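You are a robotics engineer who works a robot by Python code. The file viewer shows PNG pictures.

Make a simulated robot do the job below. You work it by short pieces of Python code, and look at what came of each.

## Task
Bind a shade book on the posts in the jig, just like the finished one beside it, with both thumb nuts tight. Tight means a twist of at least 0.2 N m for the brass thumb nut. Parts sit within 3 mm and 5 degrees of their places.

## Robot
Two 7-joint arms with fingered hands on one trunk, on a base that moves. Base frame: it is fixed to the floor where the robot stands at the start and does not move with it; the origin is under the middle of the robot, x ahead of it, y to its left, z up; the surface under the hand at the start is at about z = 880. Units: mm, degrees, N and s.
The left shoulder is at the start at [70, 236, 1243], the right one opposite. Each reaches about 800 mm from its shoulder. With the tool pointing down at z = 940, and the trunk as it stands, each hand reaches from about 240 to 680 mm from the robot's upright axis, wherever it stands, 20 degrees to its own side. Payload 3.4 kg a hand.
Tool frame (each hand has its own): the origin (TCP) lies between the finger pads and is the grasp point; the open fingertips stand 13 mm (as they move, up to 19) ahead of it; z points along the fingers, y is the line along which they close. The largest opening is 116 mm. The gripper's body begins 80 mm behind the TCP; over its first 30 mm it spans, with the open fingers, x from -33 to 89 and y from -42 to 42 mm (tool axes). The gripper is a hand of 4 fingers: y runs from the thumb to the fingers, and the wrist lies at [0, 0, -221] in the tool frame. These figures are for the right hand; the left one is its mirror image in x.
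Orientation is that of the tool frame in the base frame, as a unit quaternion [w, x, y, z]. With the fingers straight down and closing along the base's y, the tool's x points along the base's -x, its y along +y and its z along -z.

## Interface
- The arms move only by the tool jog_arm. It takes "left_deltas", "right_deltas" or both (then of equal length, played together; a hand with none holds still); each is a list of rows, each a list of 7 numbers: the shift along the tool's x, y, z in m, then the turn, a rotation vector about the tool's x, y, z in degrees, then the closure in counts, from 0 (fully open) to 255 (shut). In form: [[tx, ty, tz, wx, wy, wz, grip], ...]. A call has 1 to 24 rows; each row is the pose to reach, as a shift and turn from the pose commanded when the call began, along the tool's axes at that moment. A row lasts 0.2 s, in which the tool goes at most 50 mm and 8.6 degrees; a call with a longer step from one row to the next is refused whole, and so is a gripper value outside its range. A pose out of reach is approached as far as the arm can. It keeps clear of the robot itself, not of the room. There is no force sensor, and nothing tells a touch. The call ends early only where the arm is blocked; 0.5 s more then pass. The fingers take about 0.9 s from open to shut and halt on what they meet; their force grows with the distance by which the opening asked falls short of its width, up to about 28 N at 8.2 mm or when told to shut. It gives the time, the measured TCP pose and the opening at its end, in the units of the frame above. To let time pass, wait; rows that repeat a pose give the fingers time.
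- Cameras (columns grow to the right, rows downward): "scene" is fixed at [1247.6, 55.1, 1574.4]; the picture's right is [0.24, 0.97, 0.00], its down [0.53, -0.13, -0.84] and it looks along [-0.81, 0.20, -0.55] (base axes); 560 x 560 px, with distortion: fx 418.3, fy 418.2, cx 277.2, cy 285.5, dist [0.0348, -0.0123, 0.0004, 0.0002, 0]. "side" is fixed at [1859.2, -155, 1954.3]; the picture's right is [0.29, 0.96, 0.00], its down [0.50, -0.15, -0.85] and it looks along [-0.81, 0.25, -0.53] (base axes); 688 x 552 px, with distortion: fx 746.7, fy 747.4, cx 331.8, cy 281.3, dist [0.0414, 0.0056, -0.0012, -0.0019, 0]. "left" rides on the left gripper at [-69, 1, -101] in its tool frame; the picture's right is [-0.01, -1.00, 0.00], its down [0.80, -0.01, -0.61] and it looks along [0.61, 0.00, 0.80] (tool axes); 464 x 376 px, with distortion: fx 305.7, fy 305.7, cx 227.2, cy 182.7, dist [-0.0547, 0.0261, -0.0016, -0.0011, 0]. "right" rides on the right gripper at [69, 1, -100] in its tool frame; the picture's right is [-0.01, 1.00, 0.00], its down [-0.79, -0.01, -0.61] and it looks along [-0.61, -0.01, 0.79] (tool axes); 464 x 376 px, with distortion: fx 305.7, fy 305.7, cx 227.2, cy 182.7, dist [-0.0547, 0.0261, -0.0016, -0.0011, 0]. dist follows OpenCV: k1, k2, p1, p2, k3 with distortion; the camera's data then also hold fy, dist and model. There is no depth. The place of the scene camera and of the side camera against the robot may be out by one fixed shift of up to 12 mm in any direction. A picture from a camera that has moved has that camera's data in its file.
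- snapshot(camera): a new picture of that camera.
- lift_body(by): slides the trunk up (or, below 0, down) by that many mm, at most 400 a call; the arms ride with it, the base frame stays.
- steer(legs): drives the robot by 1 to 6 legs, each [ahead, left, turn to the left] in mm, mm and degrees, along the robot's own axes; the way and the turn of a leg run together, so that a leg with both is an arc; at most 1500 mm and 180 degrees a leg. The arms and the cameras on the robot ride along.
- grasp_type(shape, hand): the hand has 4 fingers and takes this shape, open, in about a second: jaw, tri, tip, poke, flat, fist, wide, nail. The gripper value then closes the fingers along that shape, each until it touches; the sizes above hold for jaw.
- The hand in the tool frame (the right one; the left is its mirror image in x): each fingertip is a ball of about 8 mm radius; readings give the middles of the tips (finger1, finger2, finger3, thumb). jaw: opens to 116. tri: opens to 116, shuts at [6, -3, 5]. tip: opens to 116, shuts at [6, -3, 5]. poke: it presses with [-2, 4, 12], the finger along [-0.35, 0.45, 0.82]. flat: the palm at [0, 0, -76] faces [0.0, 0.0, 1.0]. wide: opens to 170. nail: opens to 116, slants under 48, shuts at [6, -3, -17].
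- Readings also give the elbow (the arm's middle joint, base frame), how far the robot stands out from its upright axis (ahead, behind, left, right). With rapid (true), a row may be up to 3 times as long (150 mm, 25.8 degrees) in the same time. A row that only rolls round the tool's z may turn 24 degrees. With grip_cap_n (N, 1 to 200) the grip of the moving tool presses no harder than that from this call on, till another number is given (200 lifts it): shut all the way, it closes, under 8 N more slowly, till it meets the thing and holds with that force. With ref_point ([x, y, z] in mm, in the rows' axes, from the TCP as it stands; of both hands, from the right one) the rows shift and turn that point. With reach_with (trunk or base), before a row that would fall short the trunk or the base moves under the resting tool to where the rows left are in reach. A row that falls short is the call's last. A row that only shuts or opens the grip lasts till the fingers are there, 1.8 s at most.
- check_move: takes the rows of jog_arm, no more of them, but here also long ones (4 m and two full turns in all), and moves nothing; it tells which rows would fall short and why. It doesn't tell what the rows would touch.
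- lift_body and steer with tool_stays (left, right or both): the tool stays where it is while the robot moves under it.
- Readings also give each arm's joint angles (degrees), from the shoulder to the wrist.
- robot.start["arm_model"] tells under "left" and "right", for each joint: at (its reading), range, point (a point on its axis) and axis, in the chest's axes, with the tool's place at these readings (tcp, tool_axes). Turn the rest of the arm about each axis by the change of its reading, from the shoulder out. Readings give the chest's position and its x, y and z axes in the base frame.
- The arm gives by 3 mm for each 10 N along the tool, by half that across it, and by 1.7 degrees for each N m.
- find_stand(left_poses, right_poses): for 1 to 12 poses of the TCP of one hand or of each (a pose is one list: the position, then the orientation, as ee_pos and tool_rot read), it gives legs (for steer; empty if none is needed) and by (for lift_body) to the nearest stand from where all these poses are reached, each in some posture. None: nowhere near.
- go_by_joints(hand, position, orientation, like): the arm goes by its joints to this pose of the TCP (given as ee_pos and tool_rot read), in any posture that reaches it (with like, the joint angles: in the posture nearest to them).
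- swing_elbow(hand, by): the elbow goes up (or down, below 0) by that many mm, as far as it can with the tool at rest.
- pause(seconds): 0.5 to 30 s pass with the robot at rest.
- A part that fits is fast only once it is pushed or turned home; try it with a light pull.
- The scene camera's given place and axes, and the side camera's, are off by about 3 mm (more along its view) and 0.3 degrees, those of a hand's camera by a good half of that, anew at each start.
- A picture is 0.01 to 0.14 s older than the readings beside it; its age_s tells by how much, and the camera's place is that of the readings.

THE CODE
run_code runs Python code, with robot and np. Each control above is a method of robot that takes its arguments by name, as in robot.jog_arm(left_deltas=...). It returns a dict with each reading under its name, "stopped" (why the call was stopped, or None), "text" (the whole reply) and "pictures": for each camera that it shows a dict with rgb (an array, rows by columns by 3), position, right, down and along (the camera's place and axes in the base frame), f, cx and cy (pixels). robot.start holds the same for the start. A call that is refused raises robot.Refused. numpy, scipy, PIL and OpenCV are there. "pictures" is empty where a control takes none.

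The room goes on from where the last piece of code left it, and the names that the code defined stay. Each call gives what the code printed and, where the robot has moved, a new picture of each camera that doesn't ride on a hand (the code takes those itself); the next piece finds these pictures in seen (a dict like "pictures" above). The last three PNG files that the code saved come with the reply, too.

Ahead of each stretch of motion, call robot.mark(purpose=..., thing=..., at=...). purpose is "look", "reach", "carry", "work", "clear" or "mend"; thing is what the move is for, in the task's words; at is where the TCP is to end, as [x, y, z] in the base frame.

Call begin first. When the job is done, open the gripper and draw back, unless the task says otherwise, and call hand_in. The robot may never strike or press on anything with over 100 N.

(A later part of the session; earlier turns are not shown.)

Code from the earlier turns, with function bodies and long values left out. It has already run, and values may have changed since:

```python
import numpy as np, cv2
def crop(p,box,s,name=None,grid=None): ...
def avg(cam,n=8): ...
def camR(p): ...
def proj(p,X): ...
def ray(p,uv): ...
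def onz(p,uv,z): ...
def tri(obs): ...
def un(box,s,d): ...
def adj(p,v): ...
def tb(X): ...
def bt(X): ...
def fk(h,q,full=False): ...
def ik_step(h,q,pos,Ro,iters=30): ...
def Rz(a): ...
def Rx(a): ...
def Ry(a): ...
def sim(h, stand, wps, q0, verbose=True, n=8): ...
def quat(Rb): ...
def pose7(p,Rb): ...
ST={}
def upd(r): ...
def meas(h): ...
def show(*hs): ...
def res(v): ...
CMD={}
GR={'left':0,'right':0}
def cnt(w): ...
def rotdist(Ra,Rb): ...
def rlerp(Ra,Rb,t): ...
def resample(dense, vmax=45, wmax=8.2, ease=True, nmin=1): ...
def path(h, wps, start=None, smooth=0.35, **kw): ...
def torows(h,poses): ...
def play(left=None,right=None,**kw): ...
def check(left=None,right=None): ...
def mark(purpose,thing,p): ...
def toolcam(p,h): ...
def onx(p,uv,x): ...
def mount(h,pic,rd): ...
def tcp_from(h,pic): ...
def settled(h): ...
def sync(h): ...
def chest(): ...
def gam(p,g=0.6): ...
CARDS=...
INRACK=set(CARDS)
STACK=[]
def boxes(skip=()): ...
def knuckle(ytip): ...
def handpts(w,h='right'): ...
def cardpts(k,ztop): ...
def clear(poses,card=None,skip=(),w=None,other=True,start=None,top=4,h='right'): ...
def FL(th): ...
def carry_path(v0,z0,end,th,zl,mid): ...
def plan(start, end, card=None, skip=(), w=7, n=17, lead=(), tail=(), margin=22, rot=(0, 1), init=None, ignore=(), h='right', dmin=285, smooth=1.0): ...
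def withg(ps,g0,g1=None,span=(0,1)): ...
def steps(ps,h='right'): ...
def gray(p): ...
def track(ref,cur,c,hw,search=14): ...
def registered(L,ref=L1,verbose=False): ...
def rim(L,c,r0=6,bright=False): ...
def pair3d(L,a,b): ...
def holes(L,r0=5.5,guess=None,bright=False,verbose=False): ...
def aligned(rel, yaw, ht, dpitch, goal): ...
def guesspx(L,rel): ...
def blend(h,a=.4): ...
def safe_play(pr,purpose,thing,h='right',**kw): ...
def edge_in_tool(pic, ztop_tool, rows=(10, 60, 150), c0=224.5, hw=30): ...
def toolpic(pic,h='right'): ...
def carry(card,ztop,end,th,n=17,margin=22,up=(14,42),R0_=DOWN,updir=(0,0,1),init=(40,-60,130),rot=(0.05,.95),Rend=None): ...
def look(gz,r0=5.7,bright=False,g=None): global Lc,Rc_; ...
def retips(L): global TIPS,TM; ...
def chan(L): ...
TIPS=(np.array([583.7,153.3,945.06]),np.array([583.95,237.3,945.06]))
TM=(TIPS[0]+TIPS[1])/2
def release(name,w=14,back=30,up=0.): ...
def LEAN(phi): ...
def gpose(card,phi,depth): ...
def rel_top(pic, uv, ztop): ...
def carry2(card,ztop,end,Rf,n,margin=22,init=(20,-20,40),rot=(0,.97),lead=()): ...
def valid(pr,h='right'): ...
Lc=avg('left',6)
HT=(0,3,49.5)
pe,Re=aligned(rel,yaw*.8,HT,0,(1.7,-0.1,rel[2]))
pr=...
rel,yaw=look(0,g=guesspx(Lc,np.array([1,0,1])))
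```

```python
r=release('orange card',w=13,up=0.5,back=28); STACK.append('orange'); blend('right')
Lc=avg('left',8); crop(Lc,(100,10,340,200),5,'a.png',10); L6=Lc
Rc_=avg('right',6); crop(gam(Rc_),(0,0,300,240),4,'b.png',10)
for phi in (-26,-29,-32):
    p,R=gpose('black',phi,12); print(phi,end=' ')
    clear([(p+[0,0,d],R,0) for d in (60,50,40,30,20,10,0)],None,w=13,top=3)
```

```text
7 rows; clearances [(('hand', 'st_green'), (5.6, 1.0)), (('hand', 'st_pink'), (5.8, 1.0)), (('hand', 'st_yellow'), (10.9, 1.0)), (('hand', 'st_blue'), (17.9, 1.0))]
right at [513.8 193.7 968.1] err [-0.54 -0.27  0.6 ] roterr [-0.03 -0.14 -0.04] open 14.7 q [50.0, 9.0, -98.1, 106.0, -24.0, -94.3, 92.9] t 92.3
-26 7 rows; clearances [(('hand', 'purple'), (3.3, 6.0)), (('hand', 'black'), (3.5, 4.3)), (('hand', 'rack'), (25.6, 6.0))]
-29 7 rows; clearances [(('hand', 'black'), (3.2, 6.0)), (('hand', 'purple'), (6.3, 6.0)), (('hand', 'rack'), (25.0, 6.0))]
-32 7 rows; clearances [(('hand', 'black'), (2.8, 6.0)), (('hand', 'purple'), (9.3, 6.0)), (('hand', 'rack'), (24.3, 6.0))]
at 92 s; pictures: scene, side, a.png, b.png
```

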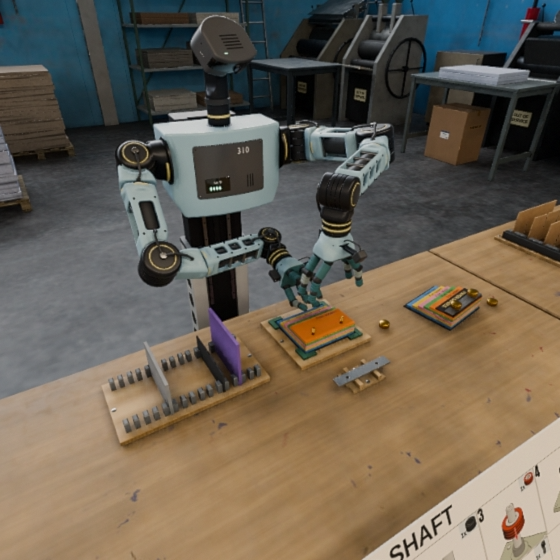

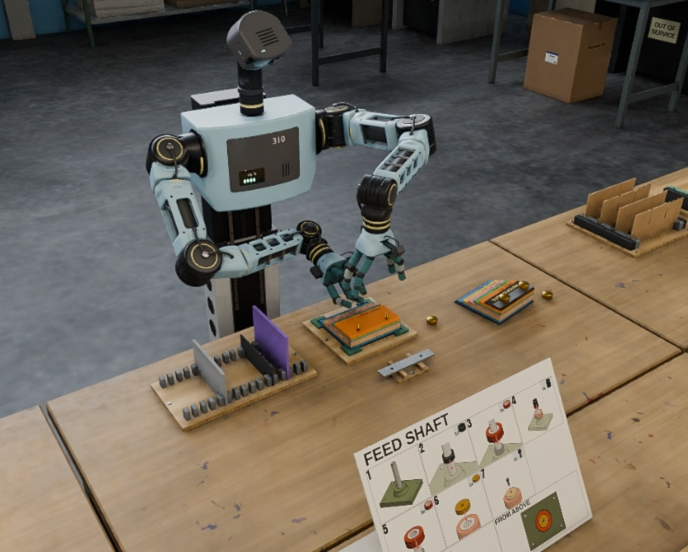

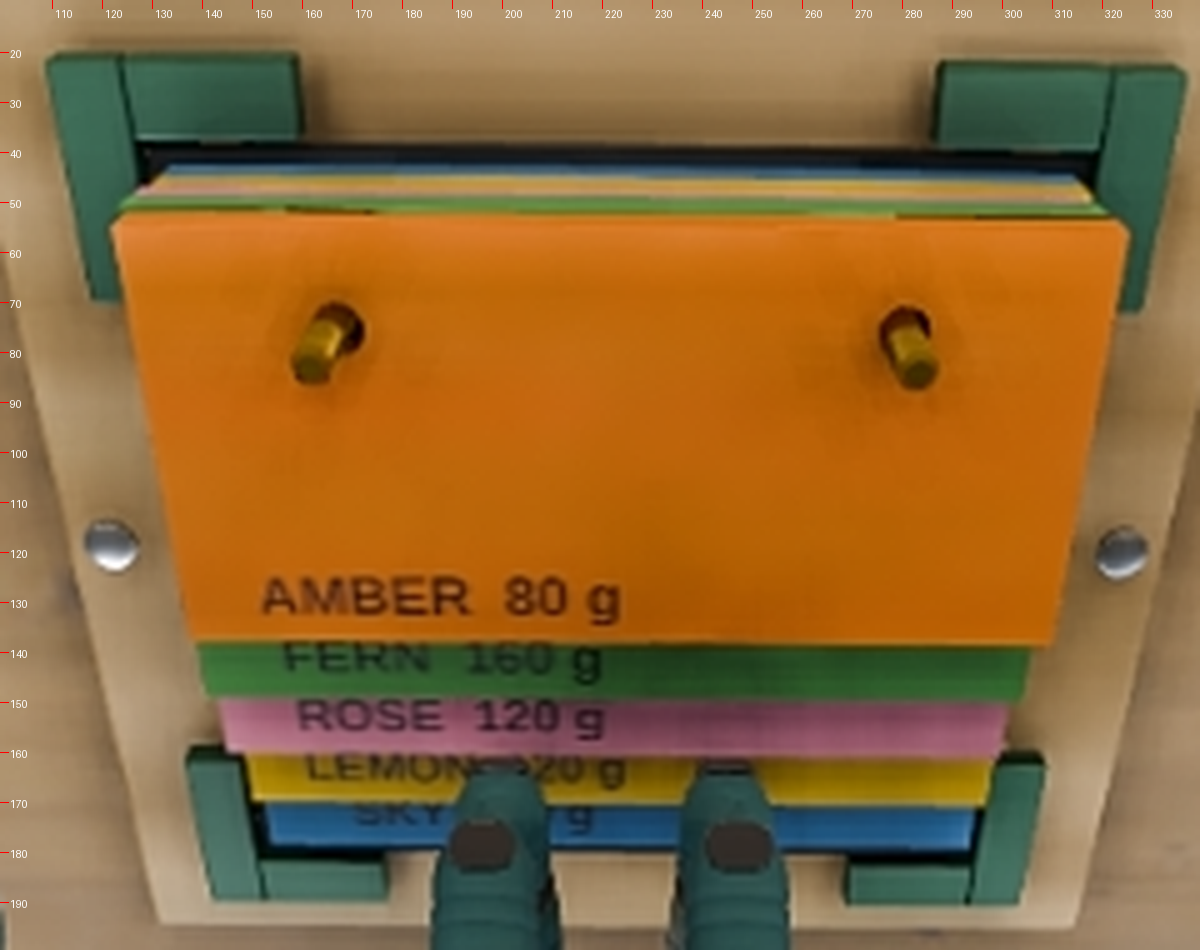

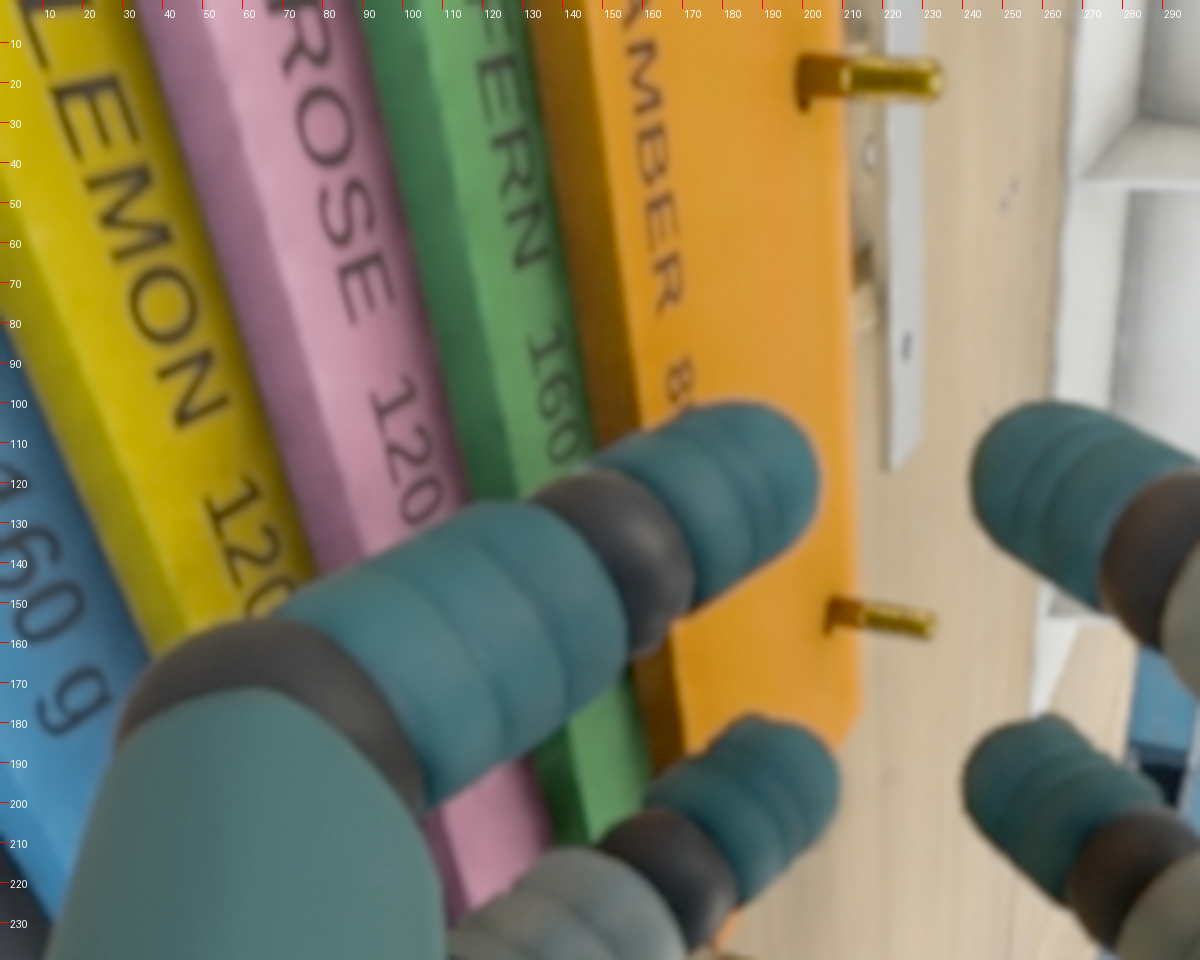

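```python
gp,Rg_=gpose('black',-30,12); end=gp+[-1,-1.5,32]; print(gp)
pr=withg(plan(CMD['right'],(end,Rg_),None,w=15,n=15,tail=[(end+[0,-3,14],Rg_)],rot=(0.0,.92),init=(30,-20,110),margin=19),GR['right'])
steps(pr); clear(pr,None,top=5)
for p,R,g in pr: print(p,R[:,2])
print(robot.check_move(right_deltas=torows('right',pr))['text'],valid(pr))
```

```text
[538.   -96.   936.33]
max step 31.462835732960283 6.580774772333971
17 rows; clearances [(('hand', 'black'), (10.3, 16.0)), (('hand', 'purple'), (10.8, 16.0)), (('hand', 'st_orange'), (28.9, 0.0)), (('hand', 'otherhand'), (30.0, 2.7)), (('hand', 'st_green'), (31.1, 0.0))]
[518.56 165.84 981.5 ] [ 0.93  0.09 -0.35]
[523.05 138.05 994.91] [ 0.91  0.17 -0.39]
[ 527.23  110.55 1007.76] [ 0.87  0.24 -0.43]
[ 530.93   83.52 1019.77] [ 0.82  0.31 -0.47]
[ 533.97   57.13 1030.61] [ 0.77  0.37 -0.52]
[ 536.17   31.55 1039.95] [ 0.71  0.43 -0.56]
[ 537.66    7.07 1047.28] [ 0.64  0.47 -0.61]
[ 538.57  -16.02 1052.05] [ 0.57  0.51 -0.65]
[ 539.02  -37.32 1053.86] [ 0.49  0.53 -0.69]
[ 539.1   -56.44 1052.26] [ 0.41  0.55 -0.73]
[ 538.92  -72.89 1046.7 ] [ 0.32  0.56 -0.76]
[ 538.56  -86.16 1037.72] [ 0.23  0.56 -0.8 ]
[ 538.1   -95.85 1026.07] [ 0.15  0.54 -0.83]
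[ 537.64 -101.48 1012.43] [ 0.06  0.52 -0.85]
[ 537.24 -102.48  997.44] [ 0.    0.5  -0.87]
[ 537.   -100.5   982.33] [ 0.    0.5  -0.87]
[537.   -97.5  968.33] [ 0.    0.5  -0.87]
every row is in reach
right fingertips at the last pose, as now bent (base frame): [[520.0, 71.0, 971.0], [557.0, 82.0, 971.0], [564.0, 58.0, 957.0], [527.0, 47.0, 956.0]] True
at 92 s; pictures: scene, side
```

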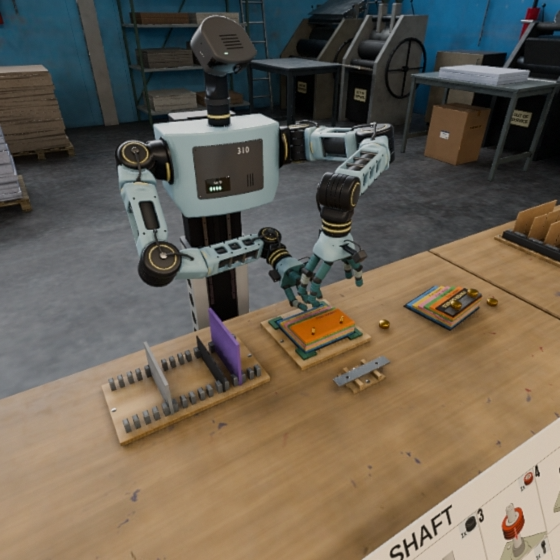

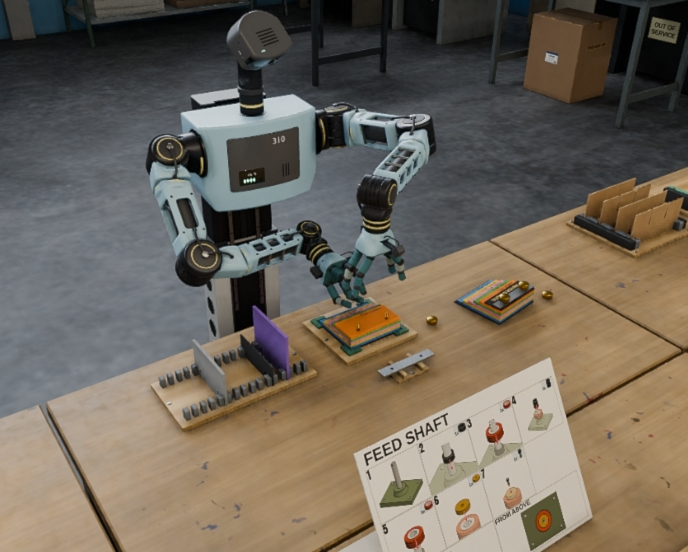

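```python
r=safe_play(pr,'reach','black title cover'); blend('right'); print(CMD['right'][0],settled('right')[0])
Rp=avg('right',8); crop(gam(Rp),(0,0,464,376),3,'a.png',20)
```

```text
right at [535.52 -96.34 967.4 ] err [-1.48  1.16 -0.93] roterr [0.08 0.43 0.13] open 15.3 q [89.8, 56.6, -104.2, 87.1, 120.5, -65.3, -74.9] t 96.9
[537.02 -97.49 968.03] [538.6  -98.61 967.78]
at 97 s; pictures: scene, side, a.png
```

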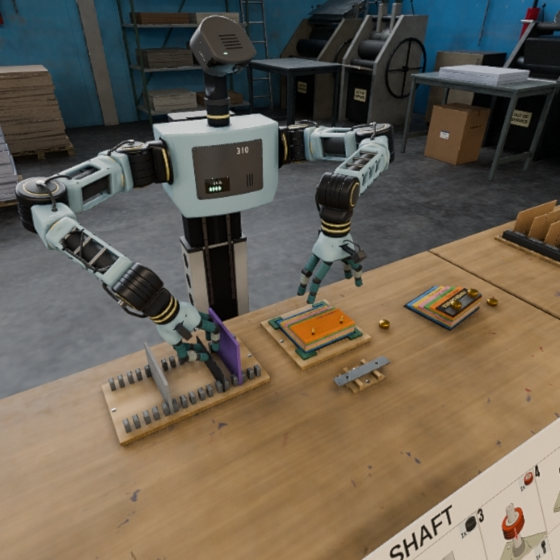

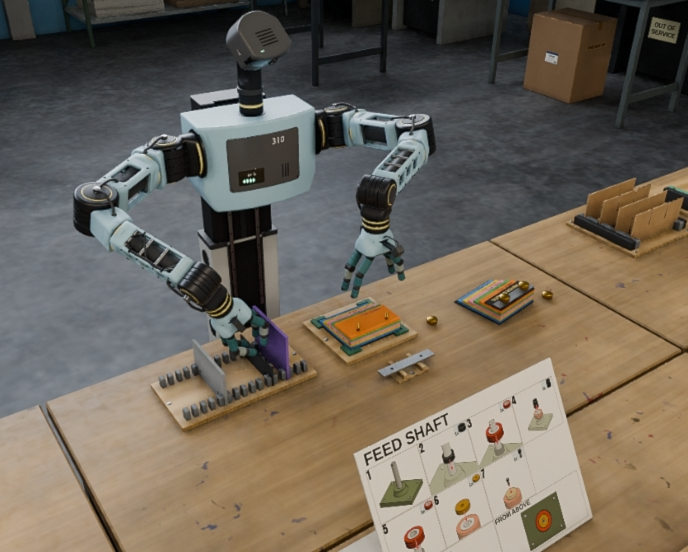

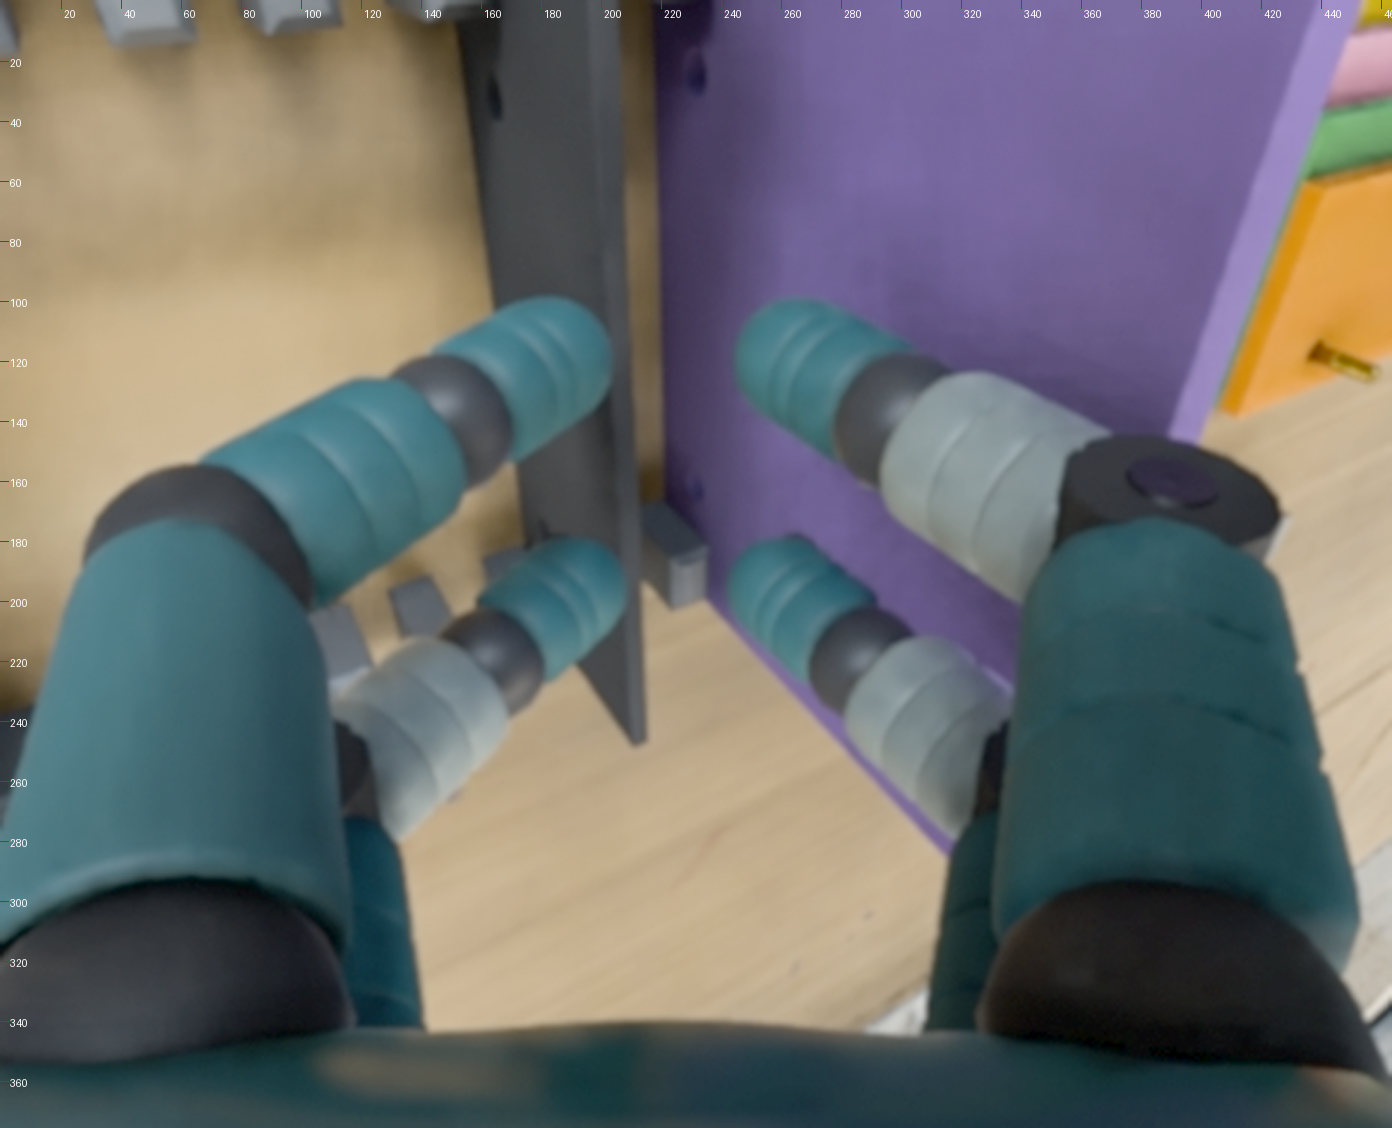

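```python
for zt in (942,944,946):
    E=[rel_top(Rp,uv,zt) for uv in [(195.5,5),(206.3,5),(211,248),(215.3,247)]]; print(zt,E)
print('purple',[rel_top(Rp,uv,1009) for uv in [(440.5,5),(390,143)]])
q=toolpic(Rp); q['position']=q['position']+[0,1.0,0]; R=CMD['right'][1]
for vv in (1,3,5):
    pts=[]
    for uv in [(164,33),(181,176),(152.5,10)]:
        o,d=ray(q,uv); o=R@o; d=R@d; pts.append(o+d*(vv-o[1])/d[1])
    print(vv,pts)
```

```text
942 [array([-54.51,   3.59, -25.9 ]), array([-54.22,   7.89, -25.9 ]), array([ 75.63,   3.95, -25.9 ]), array([ 76.44,   6.91, -25.9 ])]
944 [array([-54.77,   2.66, -23.9 ]), array([-54.48,   6.9 , -23.9 ]), array([ 73.08,   3.02, -23.9 ]), array([ 73.87,   5.92, -23.9 ])]
946 [array([-55.02,   1.74, -21.9 ]), array([-54.74,   5.9 , -21.9 ]), array([ 70.52,   2.09, -21.9 ]), array([ 71.3 ,   4.94, -21.9 ])]
purple [array([-59.29,  37.65,  41.1 ]), array([-21.4 ,  36.65,  41.1 ])]
1 [array([-40.66,   1.  , -55.79]), array([ 38.9 ,   1.  , -56.08]), array([-48.58,   1.  , -68.01])]
3 [array([-39.51,   3.  , -61.56]), array([ 43.26,   3.  , -61.86]), array([-47.76,   3.  , -74.28])]
5 [array([-38.36,   5.  , -67.33]), array([ 47.61,   5.  , -67.64]), array([-46.93,   5.  , -80.54])]
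at 97 s; pictures: none, as the robot has not moved
```

```python
p=CMD['right'][0]; gp=np.array([p[0]+1.0,p[1]+1.9,936.3])
pr=path('right',[((gp[0],gp[1],958),Rg_),(gp,Rg_)],vmax=10); pr+=[(gp,Rg_,255)]
r=safe_play(pr,'reach','black title cover',grip_cap_n=12); print(ST['right_fingertips'])
Rg=avg('right',6); crop(gam(Rg),(0,0,464,376),3,'a.png',20)
mid=gpose('black',-30,12)[0]+5*LEAN(-30)[:,2]
for lift,phi,dv in [(10,-29,0),(20,-27,0),(30,-25,-3),(45,-18,-8),(60,-10,-12),(75,-4,-12)]:
    R=LEAN(phi); print(lift,phi,end=' '); clear([(mid+[0,dv+2,lift]-5*R[:,2],R,0)],None,w=0,skip=('black',),top=1)
```

```text
right at [538.28 -97.59 935.5 ] err [ 0.25 -2.   -0.8 ] roterr [-0.35  0.02  0.12] open 3.1 q [85.9, 55.2, -104.2, 85.1, 119.4, -62.1, -76.9] t 99.4
[[19.6, 9.0, 4.2], [-18.3, 9.0, 4.0], [-18.6, -6.9, 3.8], [18.4, -7.0, 3.7]]
10 -29 1 rows; clearances [(('hand', 'purple'), (7.4, 0.0))]
20 -27 1 rows; clearances [(('hand', 'purple'), (5.6, 0.0))]
30 -25 1 rows; clearances [(('hand', 'purple'), (7.6, 0.0))]
45 -18 1 rows; clearances [(('hand', 'purple'), (12.3, 0.0))]
60 -10 1 rows; clearances [(('hand', 'purple'), (16.6, 0.0))]
75 -4 1 rows; clearances [(('hand', 'purple'), (21.3, 0.0))]
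at 99 s; pictures: scene, side, a.png
```

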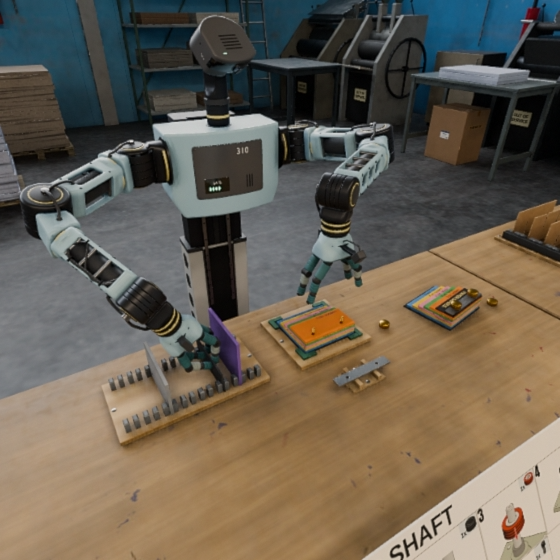

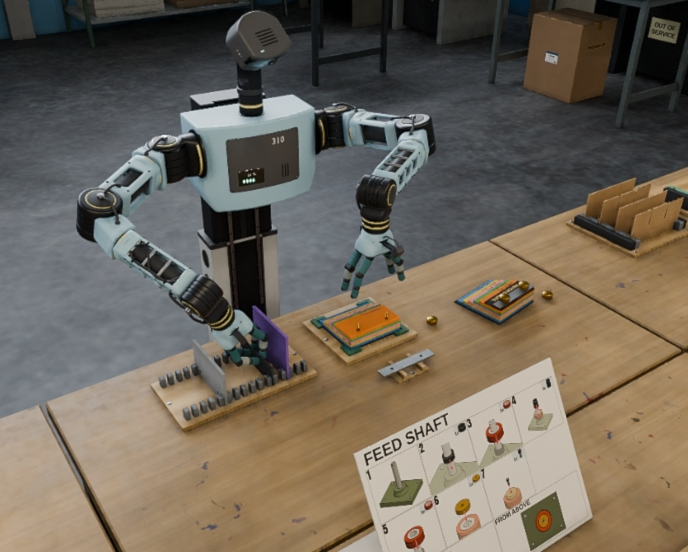

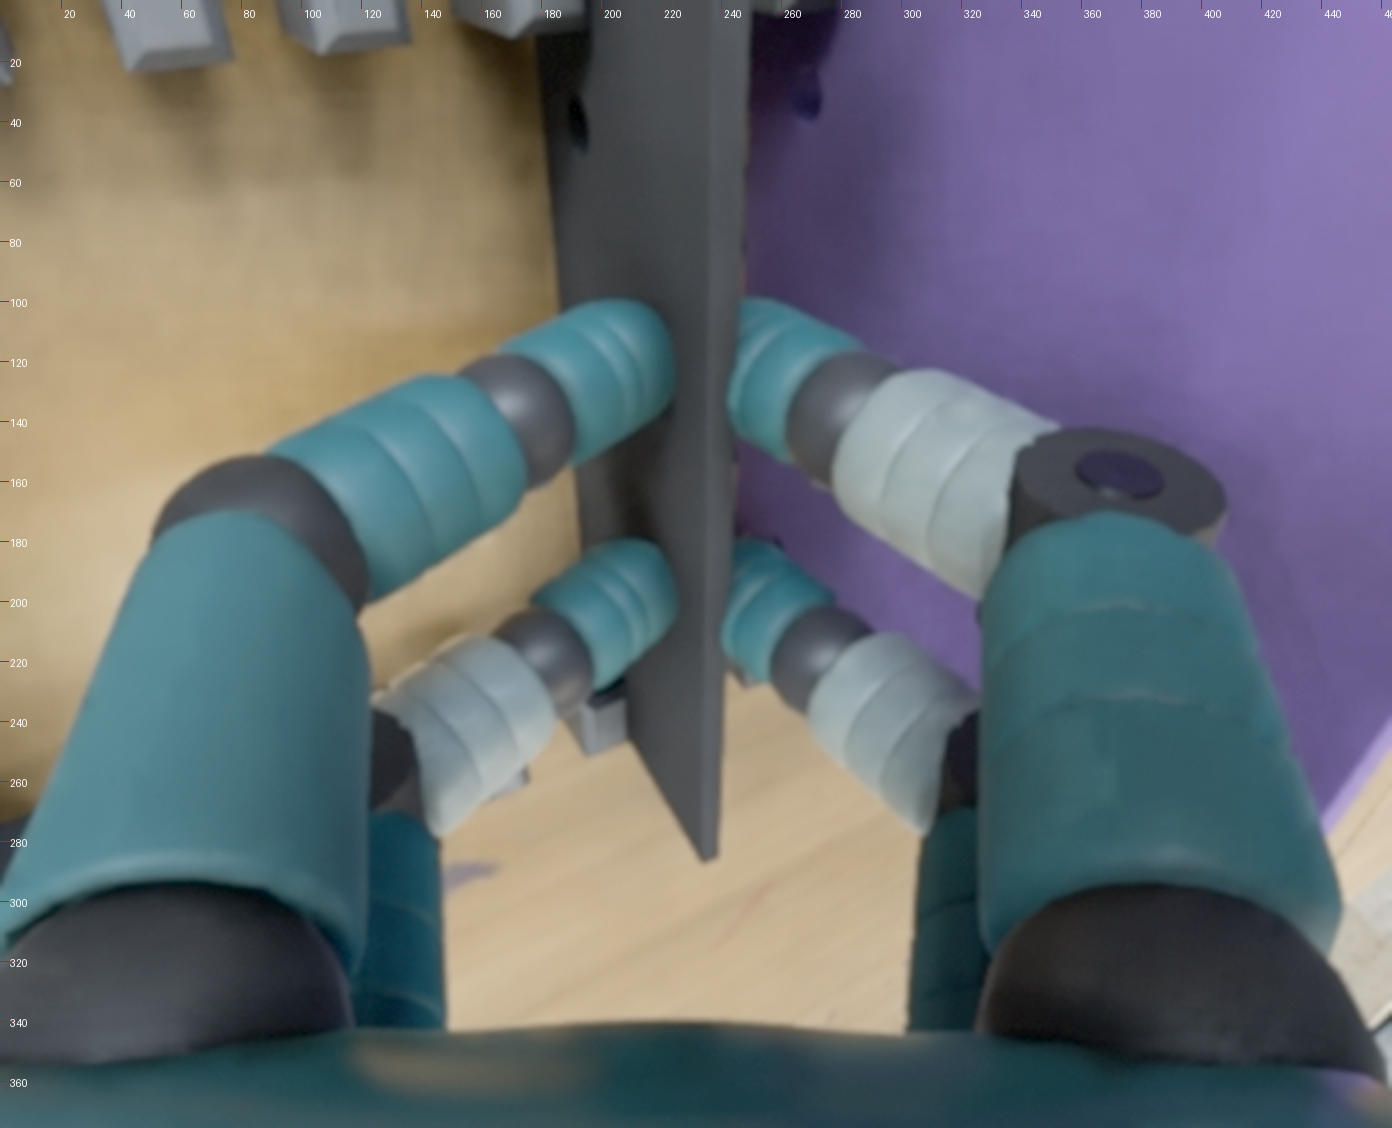

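```python
mid=CMD['right'][0]+5*CMD['right'][1][:,2]
pr=[(mid+[0,dv_,lift]-5*LEAN(phi)[:,2],LEAN(phi),255) for lift,phi,dv_ in [(5,-30,0),(13,-29,0),(22,-28,0),(33,-25,-3),(48,-18,-8),(62,-11,-11)]]
r=safe_play(pr,'carry','black title cover'); print(ST['right_fingertips'])
Rg=avg('right',6); crop(gam(Rg),(0,0,464,376),3,'a.png',20)
```

```text
right at [ 536.35 -104.95  999.2 ] err [-1.67  0.09  0.32] roterr [ 0.1  -0.25 -0.06] open 1.6 q [101.2, 52.2, -109.0, 94.0, 105.3, -73.0, -57.1] t 101.2
[[18.5, 8.5, 3.5], [-18.9, 7.2, 3.1], [-18.6, -6.9, 3.8], [18.4, -7.0, 3.7]]
at 101 s; pictures: scene, side, a.png
```

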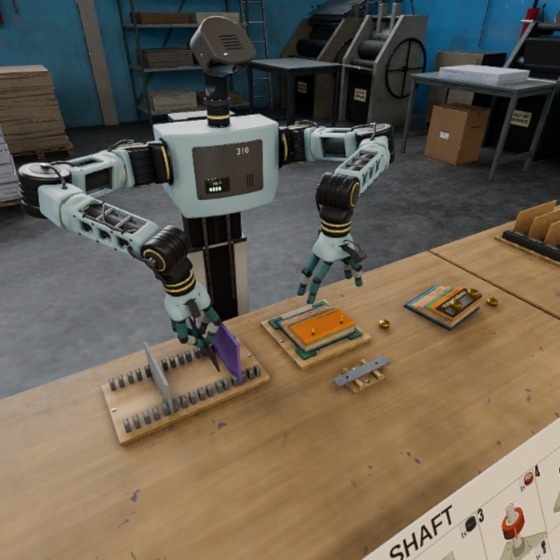

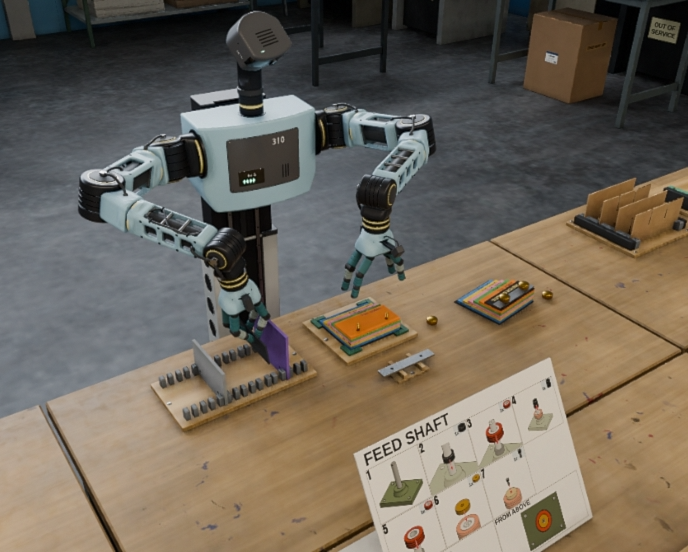

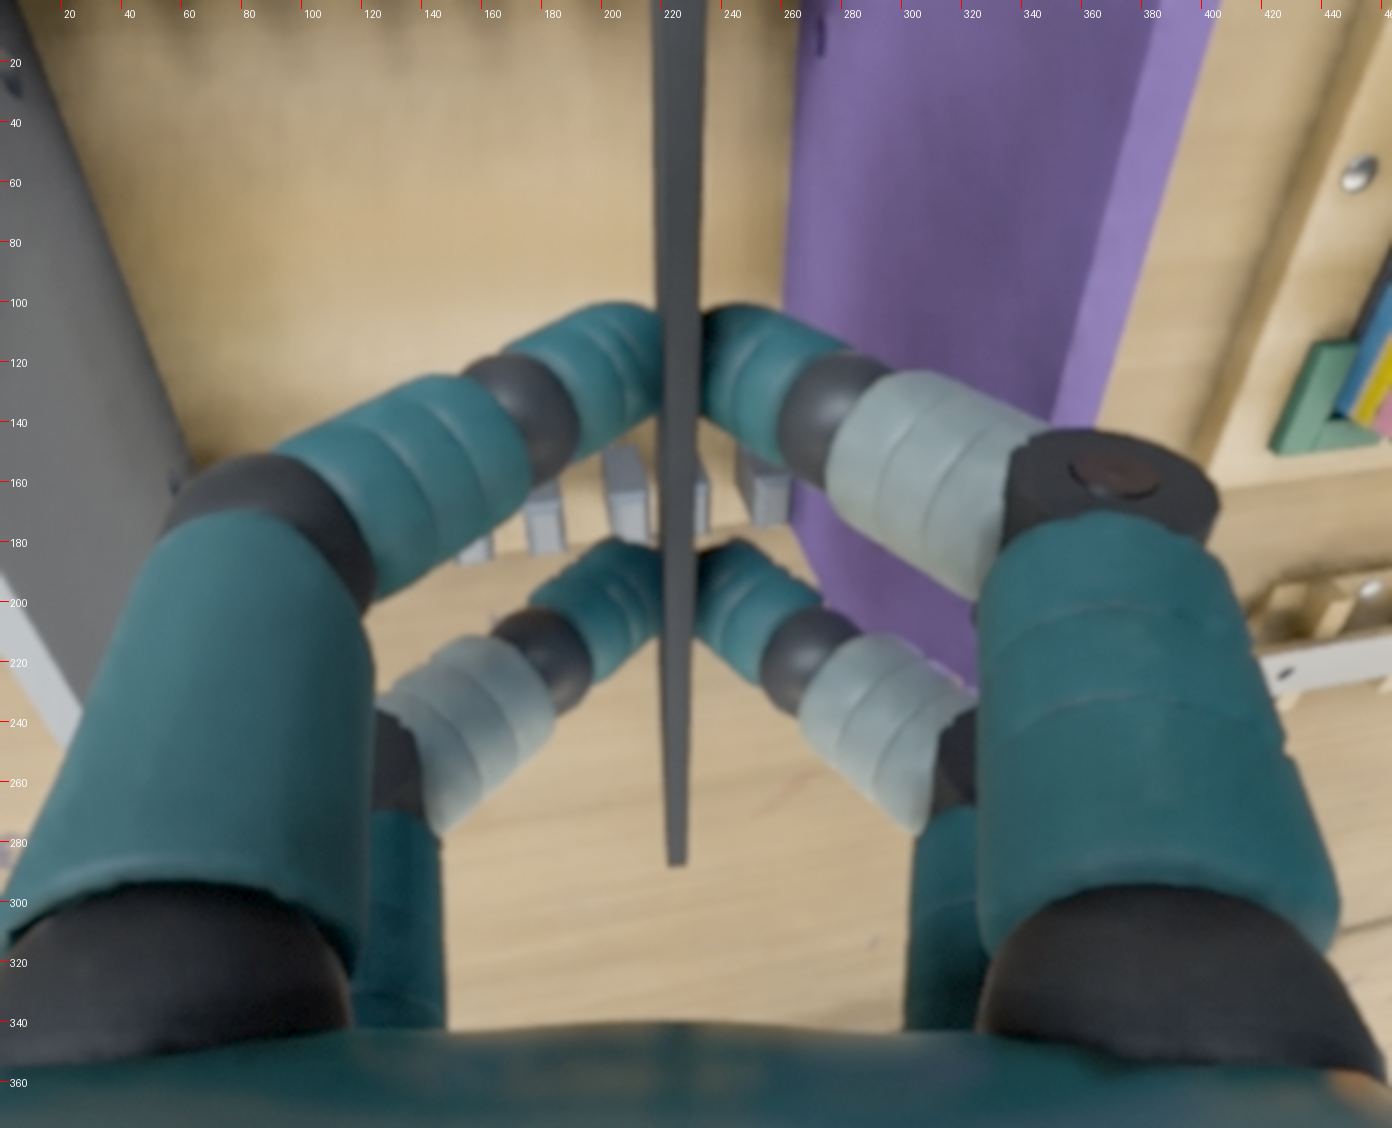

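```python
INRACK.discard('black'); blend('right'); CARDS['black']=(CARDS['black'][0],52,4)
pr=carry2('black',-6,(557.5,195,975),FL(17),n=14,init=(10,-30,90),rot=(0.03,.97),margin=20)
for p,R,g in pr: print(p,R[:,2])
txt=robot.check_move(right_deltas=torows('right',pr))['text']; print(txt,valid(pr))
```

```text
max step 43.8615047132478 7.468255576159906
16 rows; clearances [(('card', 'purple'), (7.6, 0.7)), (('card', 'post234.5'), (11.3, 15.0)), (('card', 'post150.5'), (11.4, 15.0)), (('hand', 'st_green'), (13.3, 15.0)), (('hand', 'st_orange'), (13.9, 15.0)), (('hand', 'st_pink'), (19.8, 15.0))]
[ 536.21  -93.3  1041.25] [ 0.04  0.22 -0.97]
[ 534.59  -77.76 1076.49] [ 0.13  0.27 -0.95]
[ 532.95  -59.15 1097.56] [ 0.21  0.31 -0.93]
[ 531.29  -38.19 1107.03] [ 0.3   0.34 -0.89]
[ 529.61  -15.53 1107.21] [ 0.39  0.36 -0.85]
[ 527.89    8.19 1100.19] [ 0.47  0.36 -0.8 ]
[ 526.11   32.37 1087.92] [ 0.55  0.36 -0.75]
[ 524.29   56.43 1072.22] [ 0.63  0.34 -0.69]
[ 522.39   79.77 1054.83] [ 0.7   0.32 -0.63]
[ 520.41  101.77 1037.45] [ 0.77  0.28 -0.57]
[ 520.86  122.7  1021.35] [ 0.83  0.23 -0.51]
[ 526.33  142.78 1007.81] [ 0.88  0.18 -0.45]
[536.31 160.96 997.16] [ 0.92  0.11 -0.38]
[547.23 176.34 988.25] [ 0.95  0.04 -0.32]
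[555.5 188.  980. ] [ 0.96  0.   -0.29]
[557.5 195.  975. ] [ 0.96  0.   -0.29]
every row is in reach
right fingertips at the last pose, as now bent (base frame): [[477.0, 368.0, 981.0], [487.0, 332.0, 980.0], [484.0, 331.0, 967.0], [473.0, 367.0, 967.0]] True
at 101 s; pictures: scene, side
```

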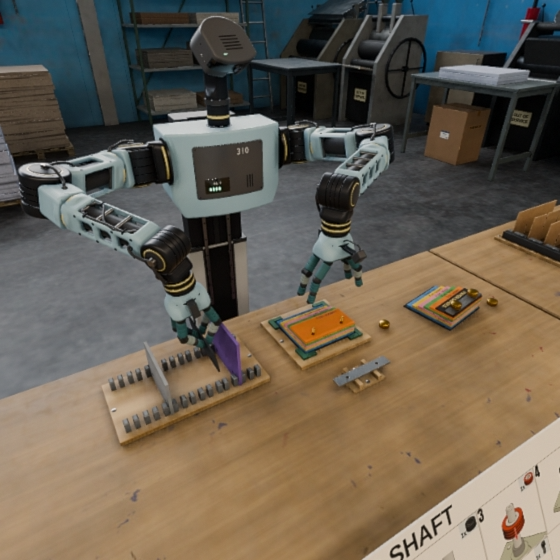

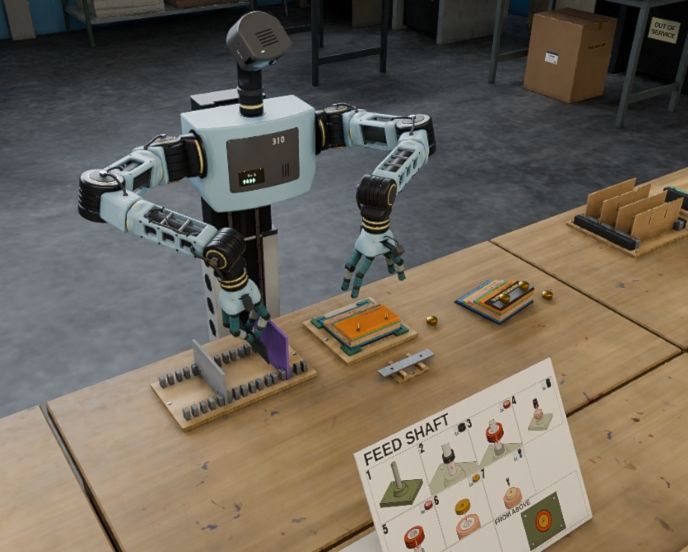

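```python
p0,R0_=CMD['right']
pr=carry2('black',-6,(557.5,195,974),FL(17),n=14,init=(10,-20,60),rot=(0.0,.97),margin=21,lead=[(p0+[0,0,22],R0_),(p0+[0,2,55],R0_)])
if valid(pr):
    r=safe_play(pr,'carry','black title cover')
    if r:
        Lc=avg('left',10); Rc_=avg('right',6)
        crop(gam(Lc),(100,10,340,190),5,'a.png',10); crop(gam(Rc_),(100,0,300,140),6,'b.png',10)
```

```text
max step 33.06055050963297 7.237278599577641
18 rows; clearances [(('card', 'post150.5'), (10.4, 17.0)), (('card', 'post234.5'), (10.4, 17.0)), (('hand', 'st_green'), (12.4, 17.0)), (('hand', 'st_orange'), (12.9, 17.0)), (('hand', 'st_pink'), (18.8, 17.0)), (('card', 'purple'), (24.5, 2.3))]
right at [558.8  194.24 971.6 ] err [ 1.3  -0.76 -2.4 ] roterr [-0.14  0.18  0.28] open 2.3 q [64.8, 5.7, -106.4, 99.2, -10.8, -91.1, 103.9] t 106.0
at 106 s; pictures: scene, side, a.png, b.png
```

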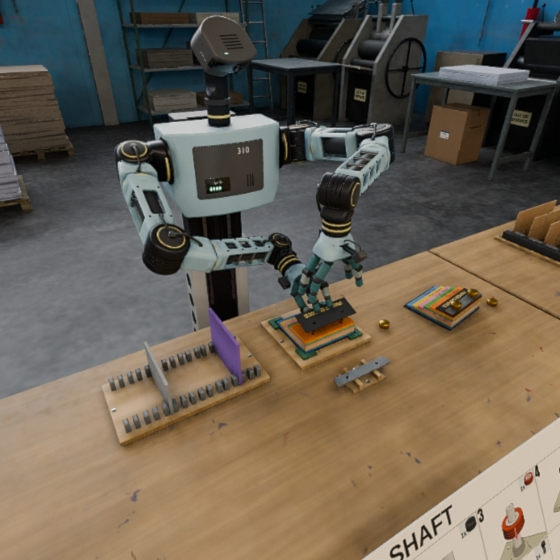

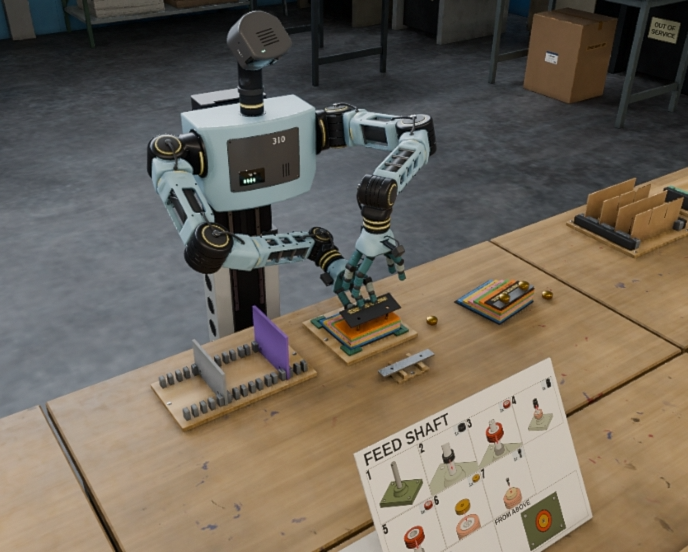

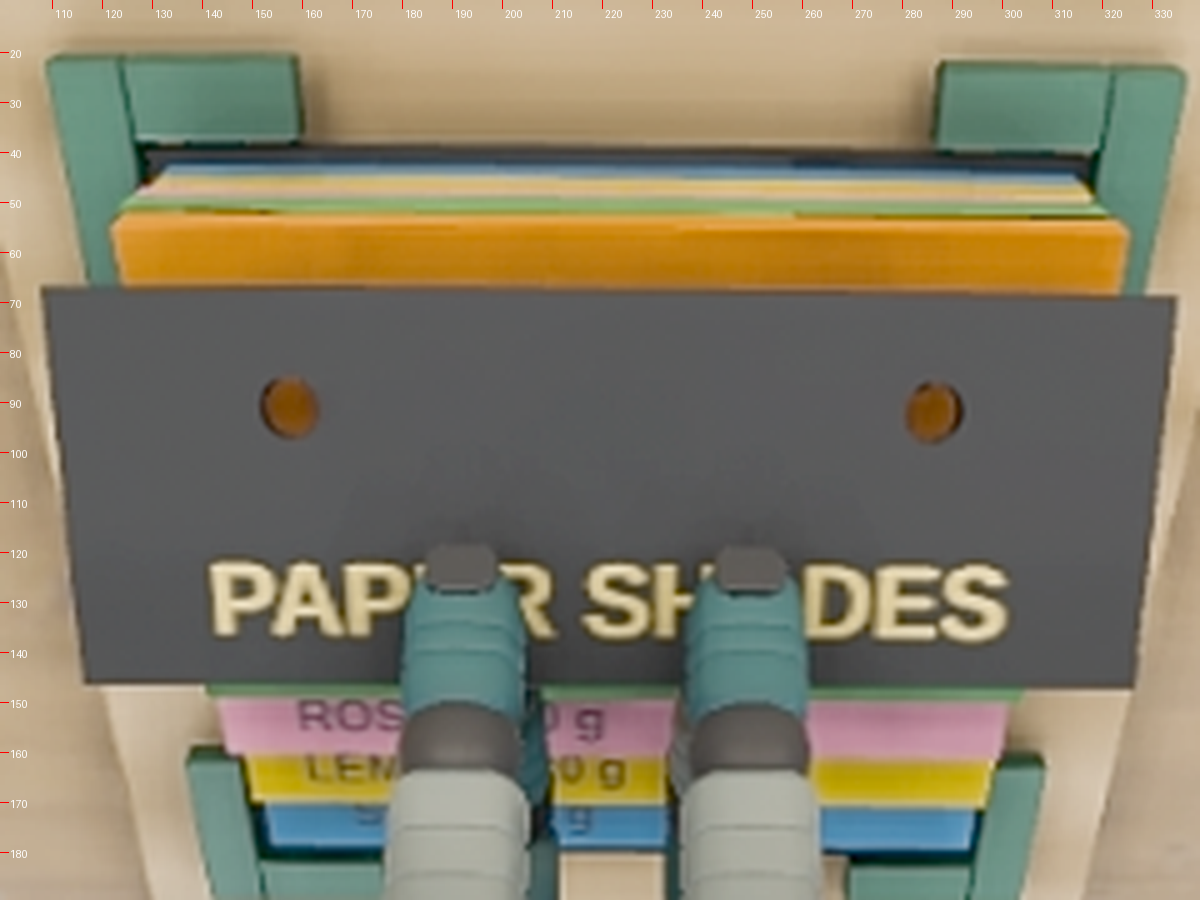

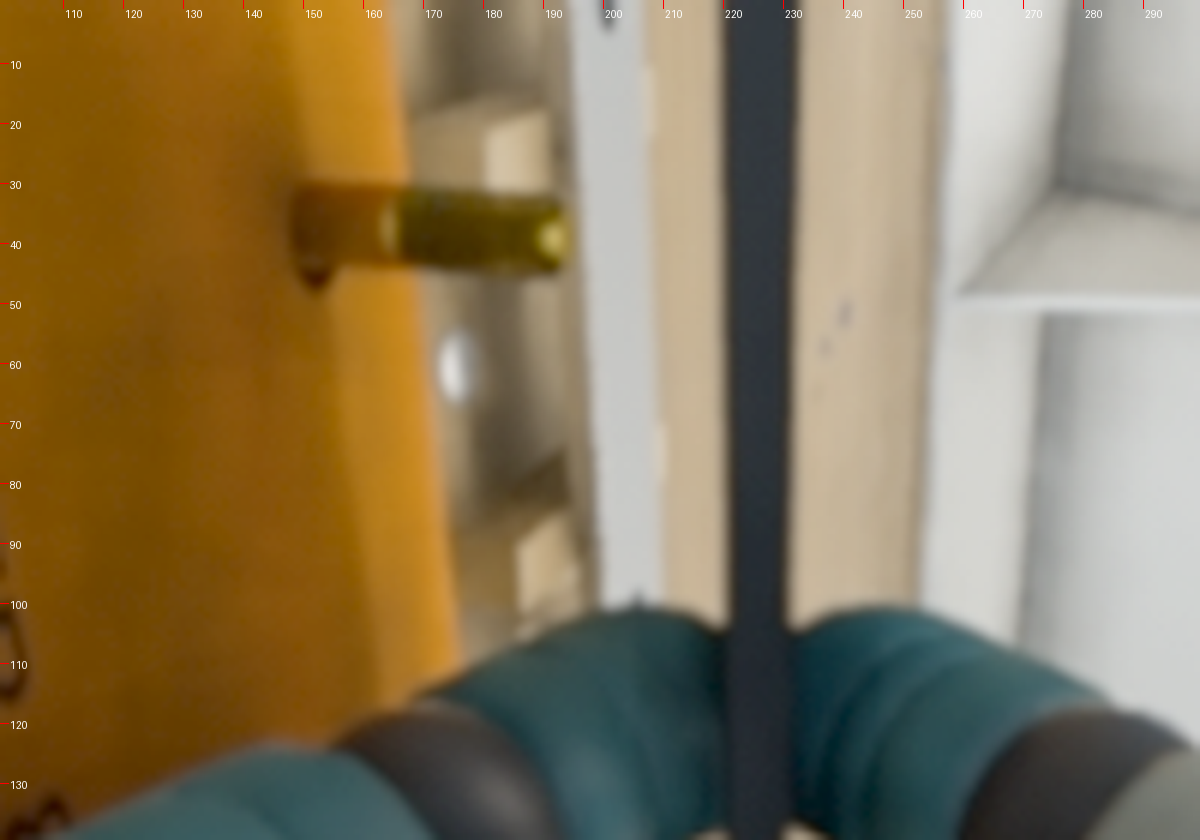

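```python
def holes_b(L,guess,r0=5.7,ch=2):
    Lr=registered(L); b=L['rgb'][...,ch]; Lb={'rgb':np.dstack([b,b,b])}
    h1,r1=rim(Lb,guess[0],r0); h2,r2=rim(Lb,guess[1],r0)
    H=pair3d(Lr,h1,h2); m=(H[0]+H[1])/2; d=H[1]-H[0]; dp=TIPS[1]-TIPS[0]
    yaw=np.degrees(np.arctan2(-d[0],d[1])-np.arctan2(-dp[0],dp[1]))
    print('px',h1,round(r1,2),h2,round(r2,2),'rel',m-TM,'yaw',round(yaw,2)); return m-TM,yaw
rel,yaw=holes_b(Lc,[(286.3,92),(157.5,91)])
HT=(0,2,31)
if abs(rel[0])<4 and abs(rel[1])<4 and 12<rel[2]<19:
    pe,Re=aligned(rel,yaw,HT,0,(1.6,0,rel[2]))
    dz=rel[2]-8.5
    pr=[(pe-[0,0,d*dz],Re,255) for d in (.3,.7,1)]
    r=safe_play(pr,'carry','black title cover')
    Lc=avg('left',10); Rc_=avg('right',6)
    crop(gam(Lc),(100,10,340,190),5,'a.png',10); crop(gam(Rc_),(100,0,300,140),6,'b.png',10)
    rel,yaw=holes_b(Lc,guesspx(registered(Lc),np.array([1.2,0,8.5])))
```

```text
px [286.34  92.1 ] 6.01 [157.46  91.37] 6.08 rel [ 0.59  0.09 16.4 ] yaw 0.18
right at [560.47 194.57 964.8 ] err [ 1.96 -0.43 -1.3 ] roterr [-0.1   0.16 -0.02] open 2.3 q [64.0, 5.3, -106.6, 97.9, -11.3, -90.9, 104.4] t 106.9
px [285.88  87.91] 5.75 [160.12  85.83] 5.83 rel [ 1.36 -0.69  9.83] yaw -0.41
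at 107 s; pictures: scene, side, a.png, b.png
```

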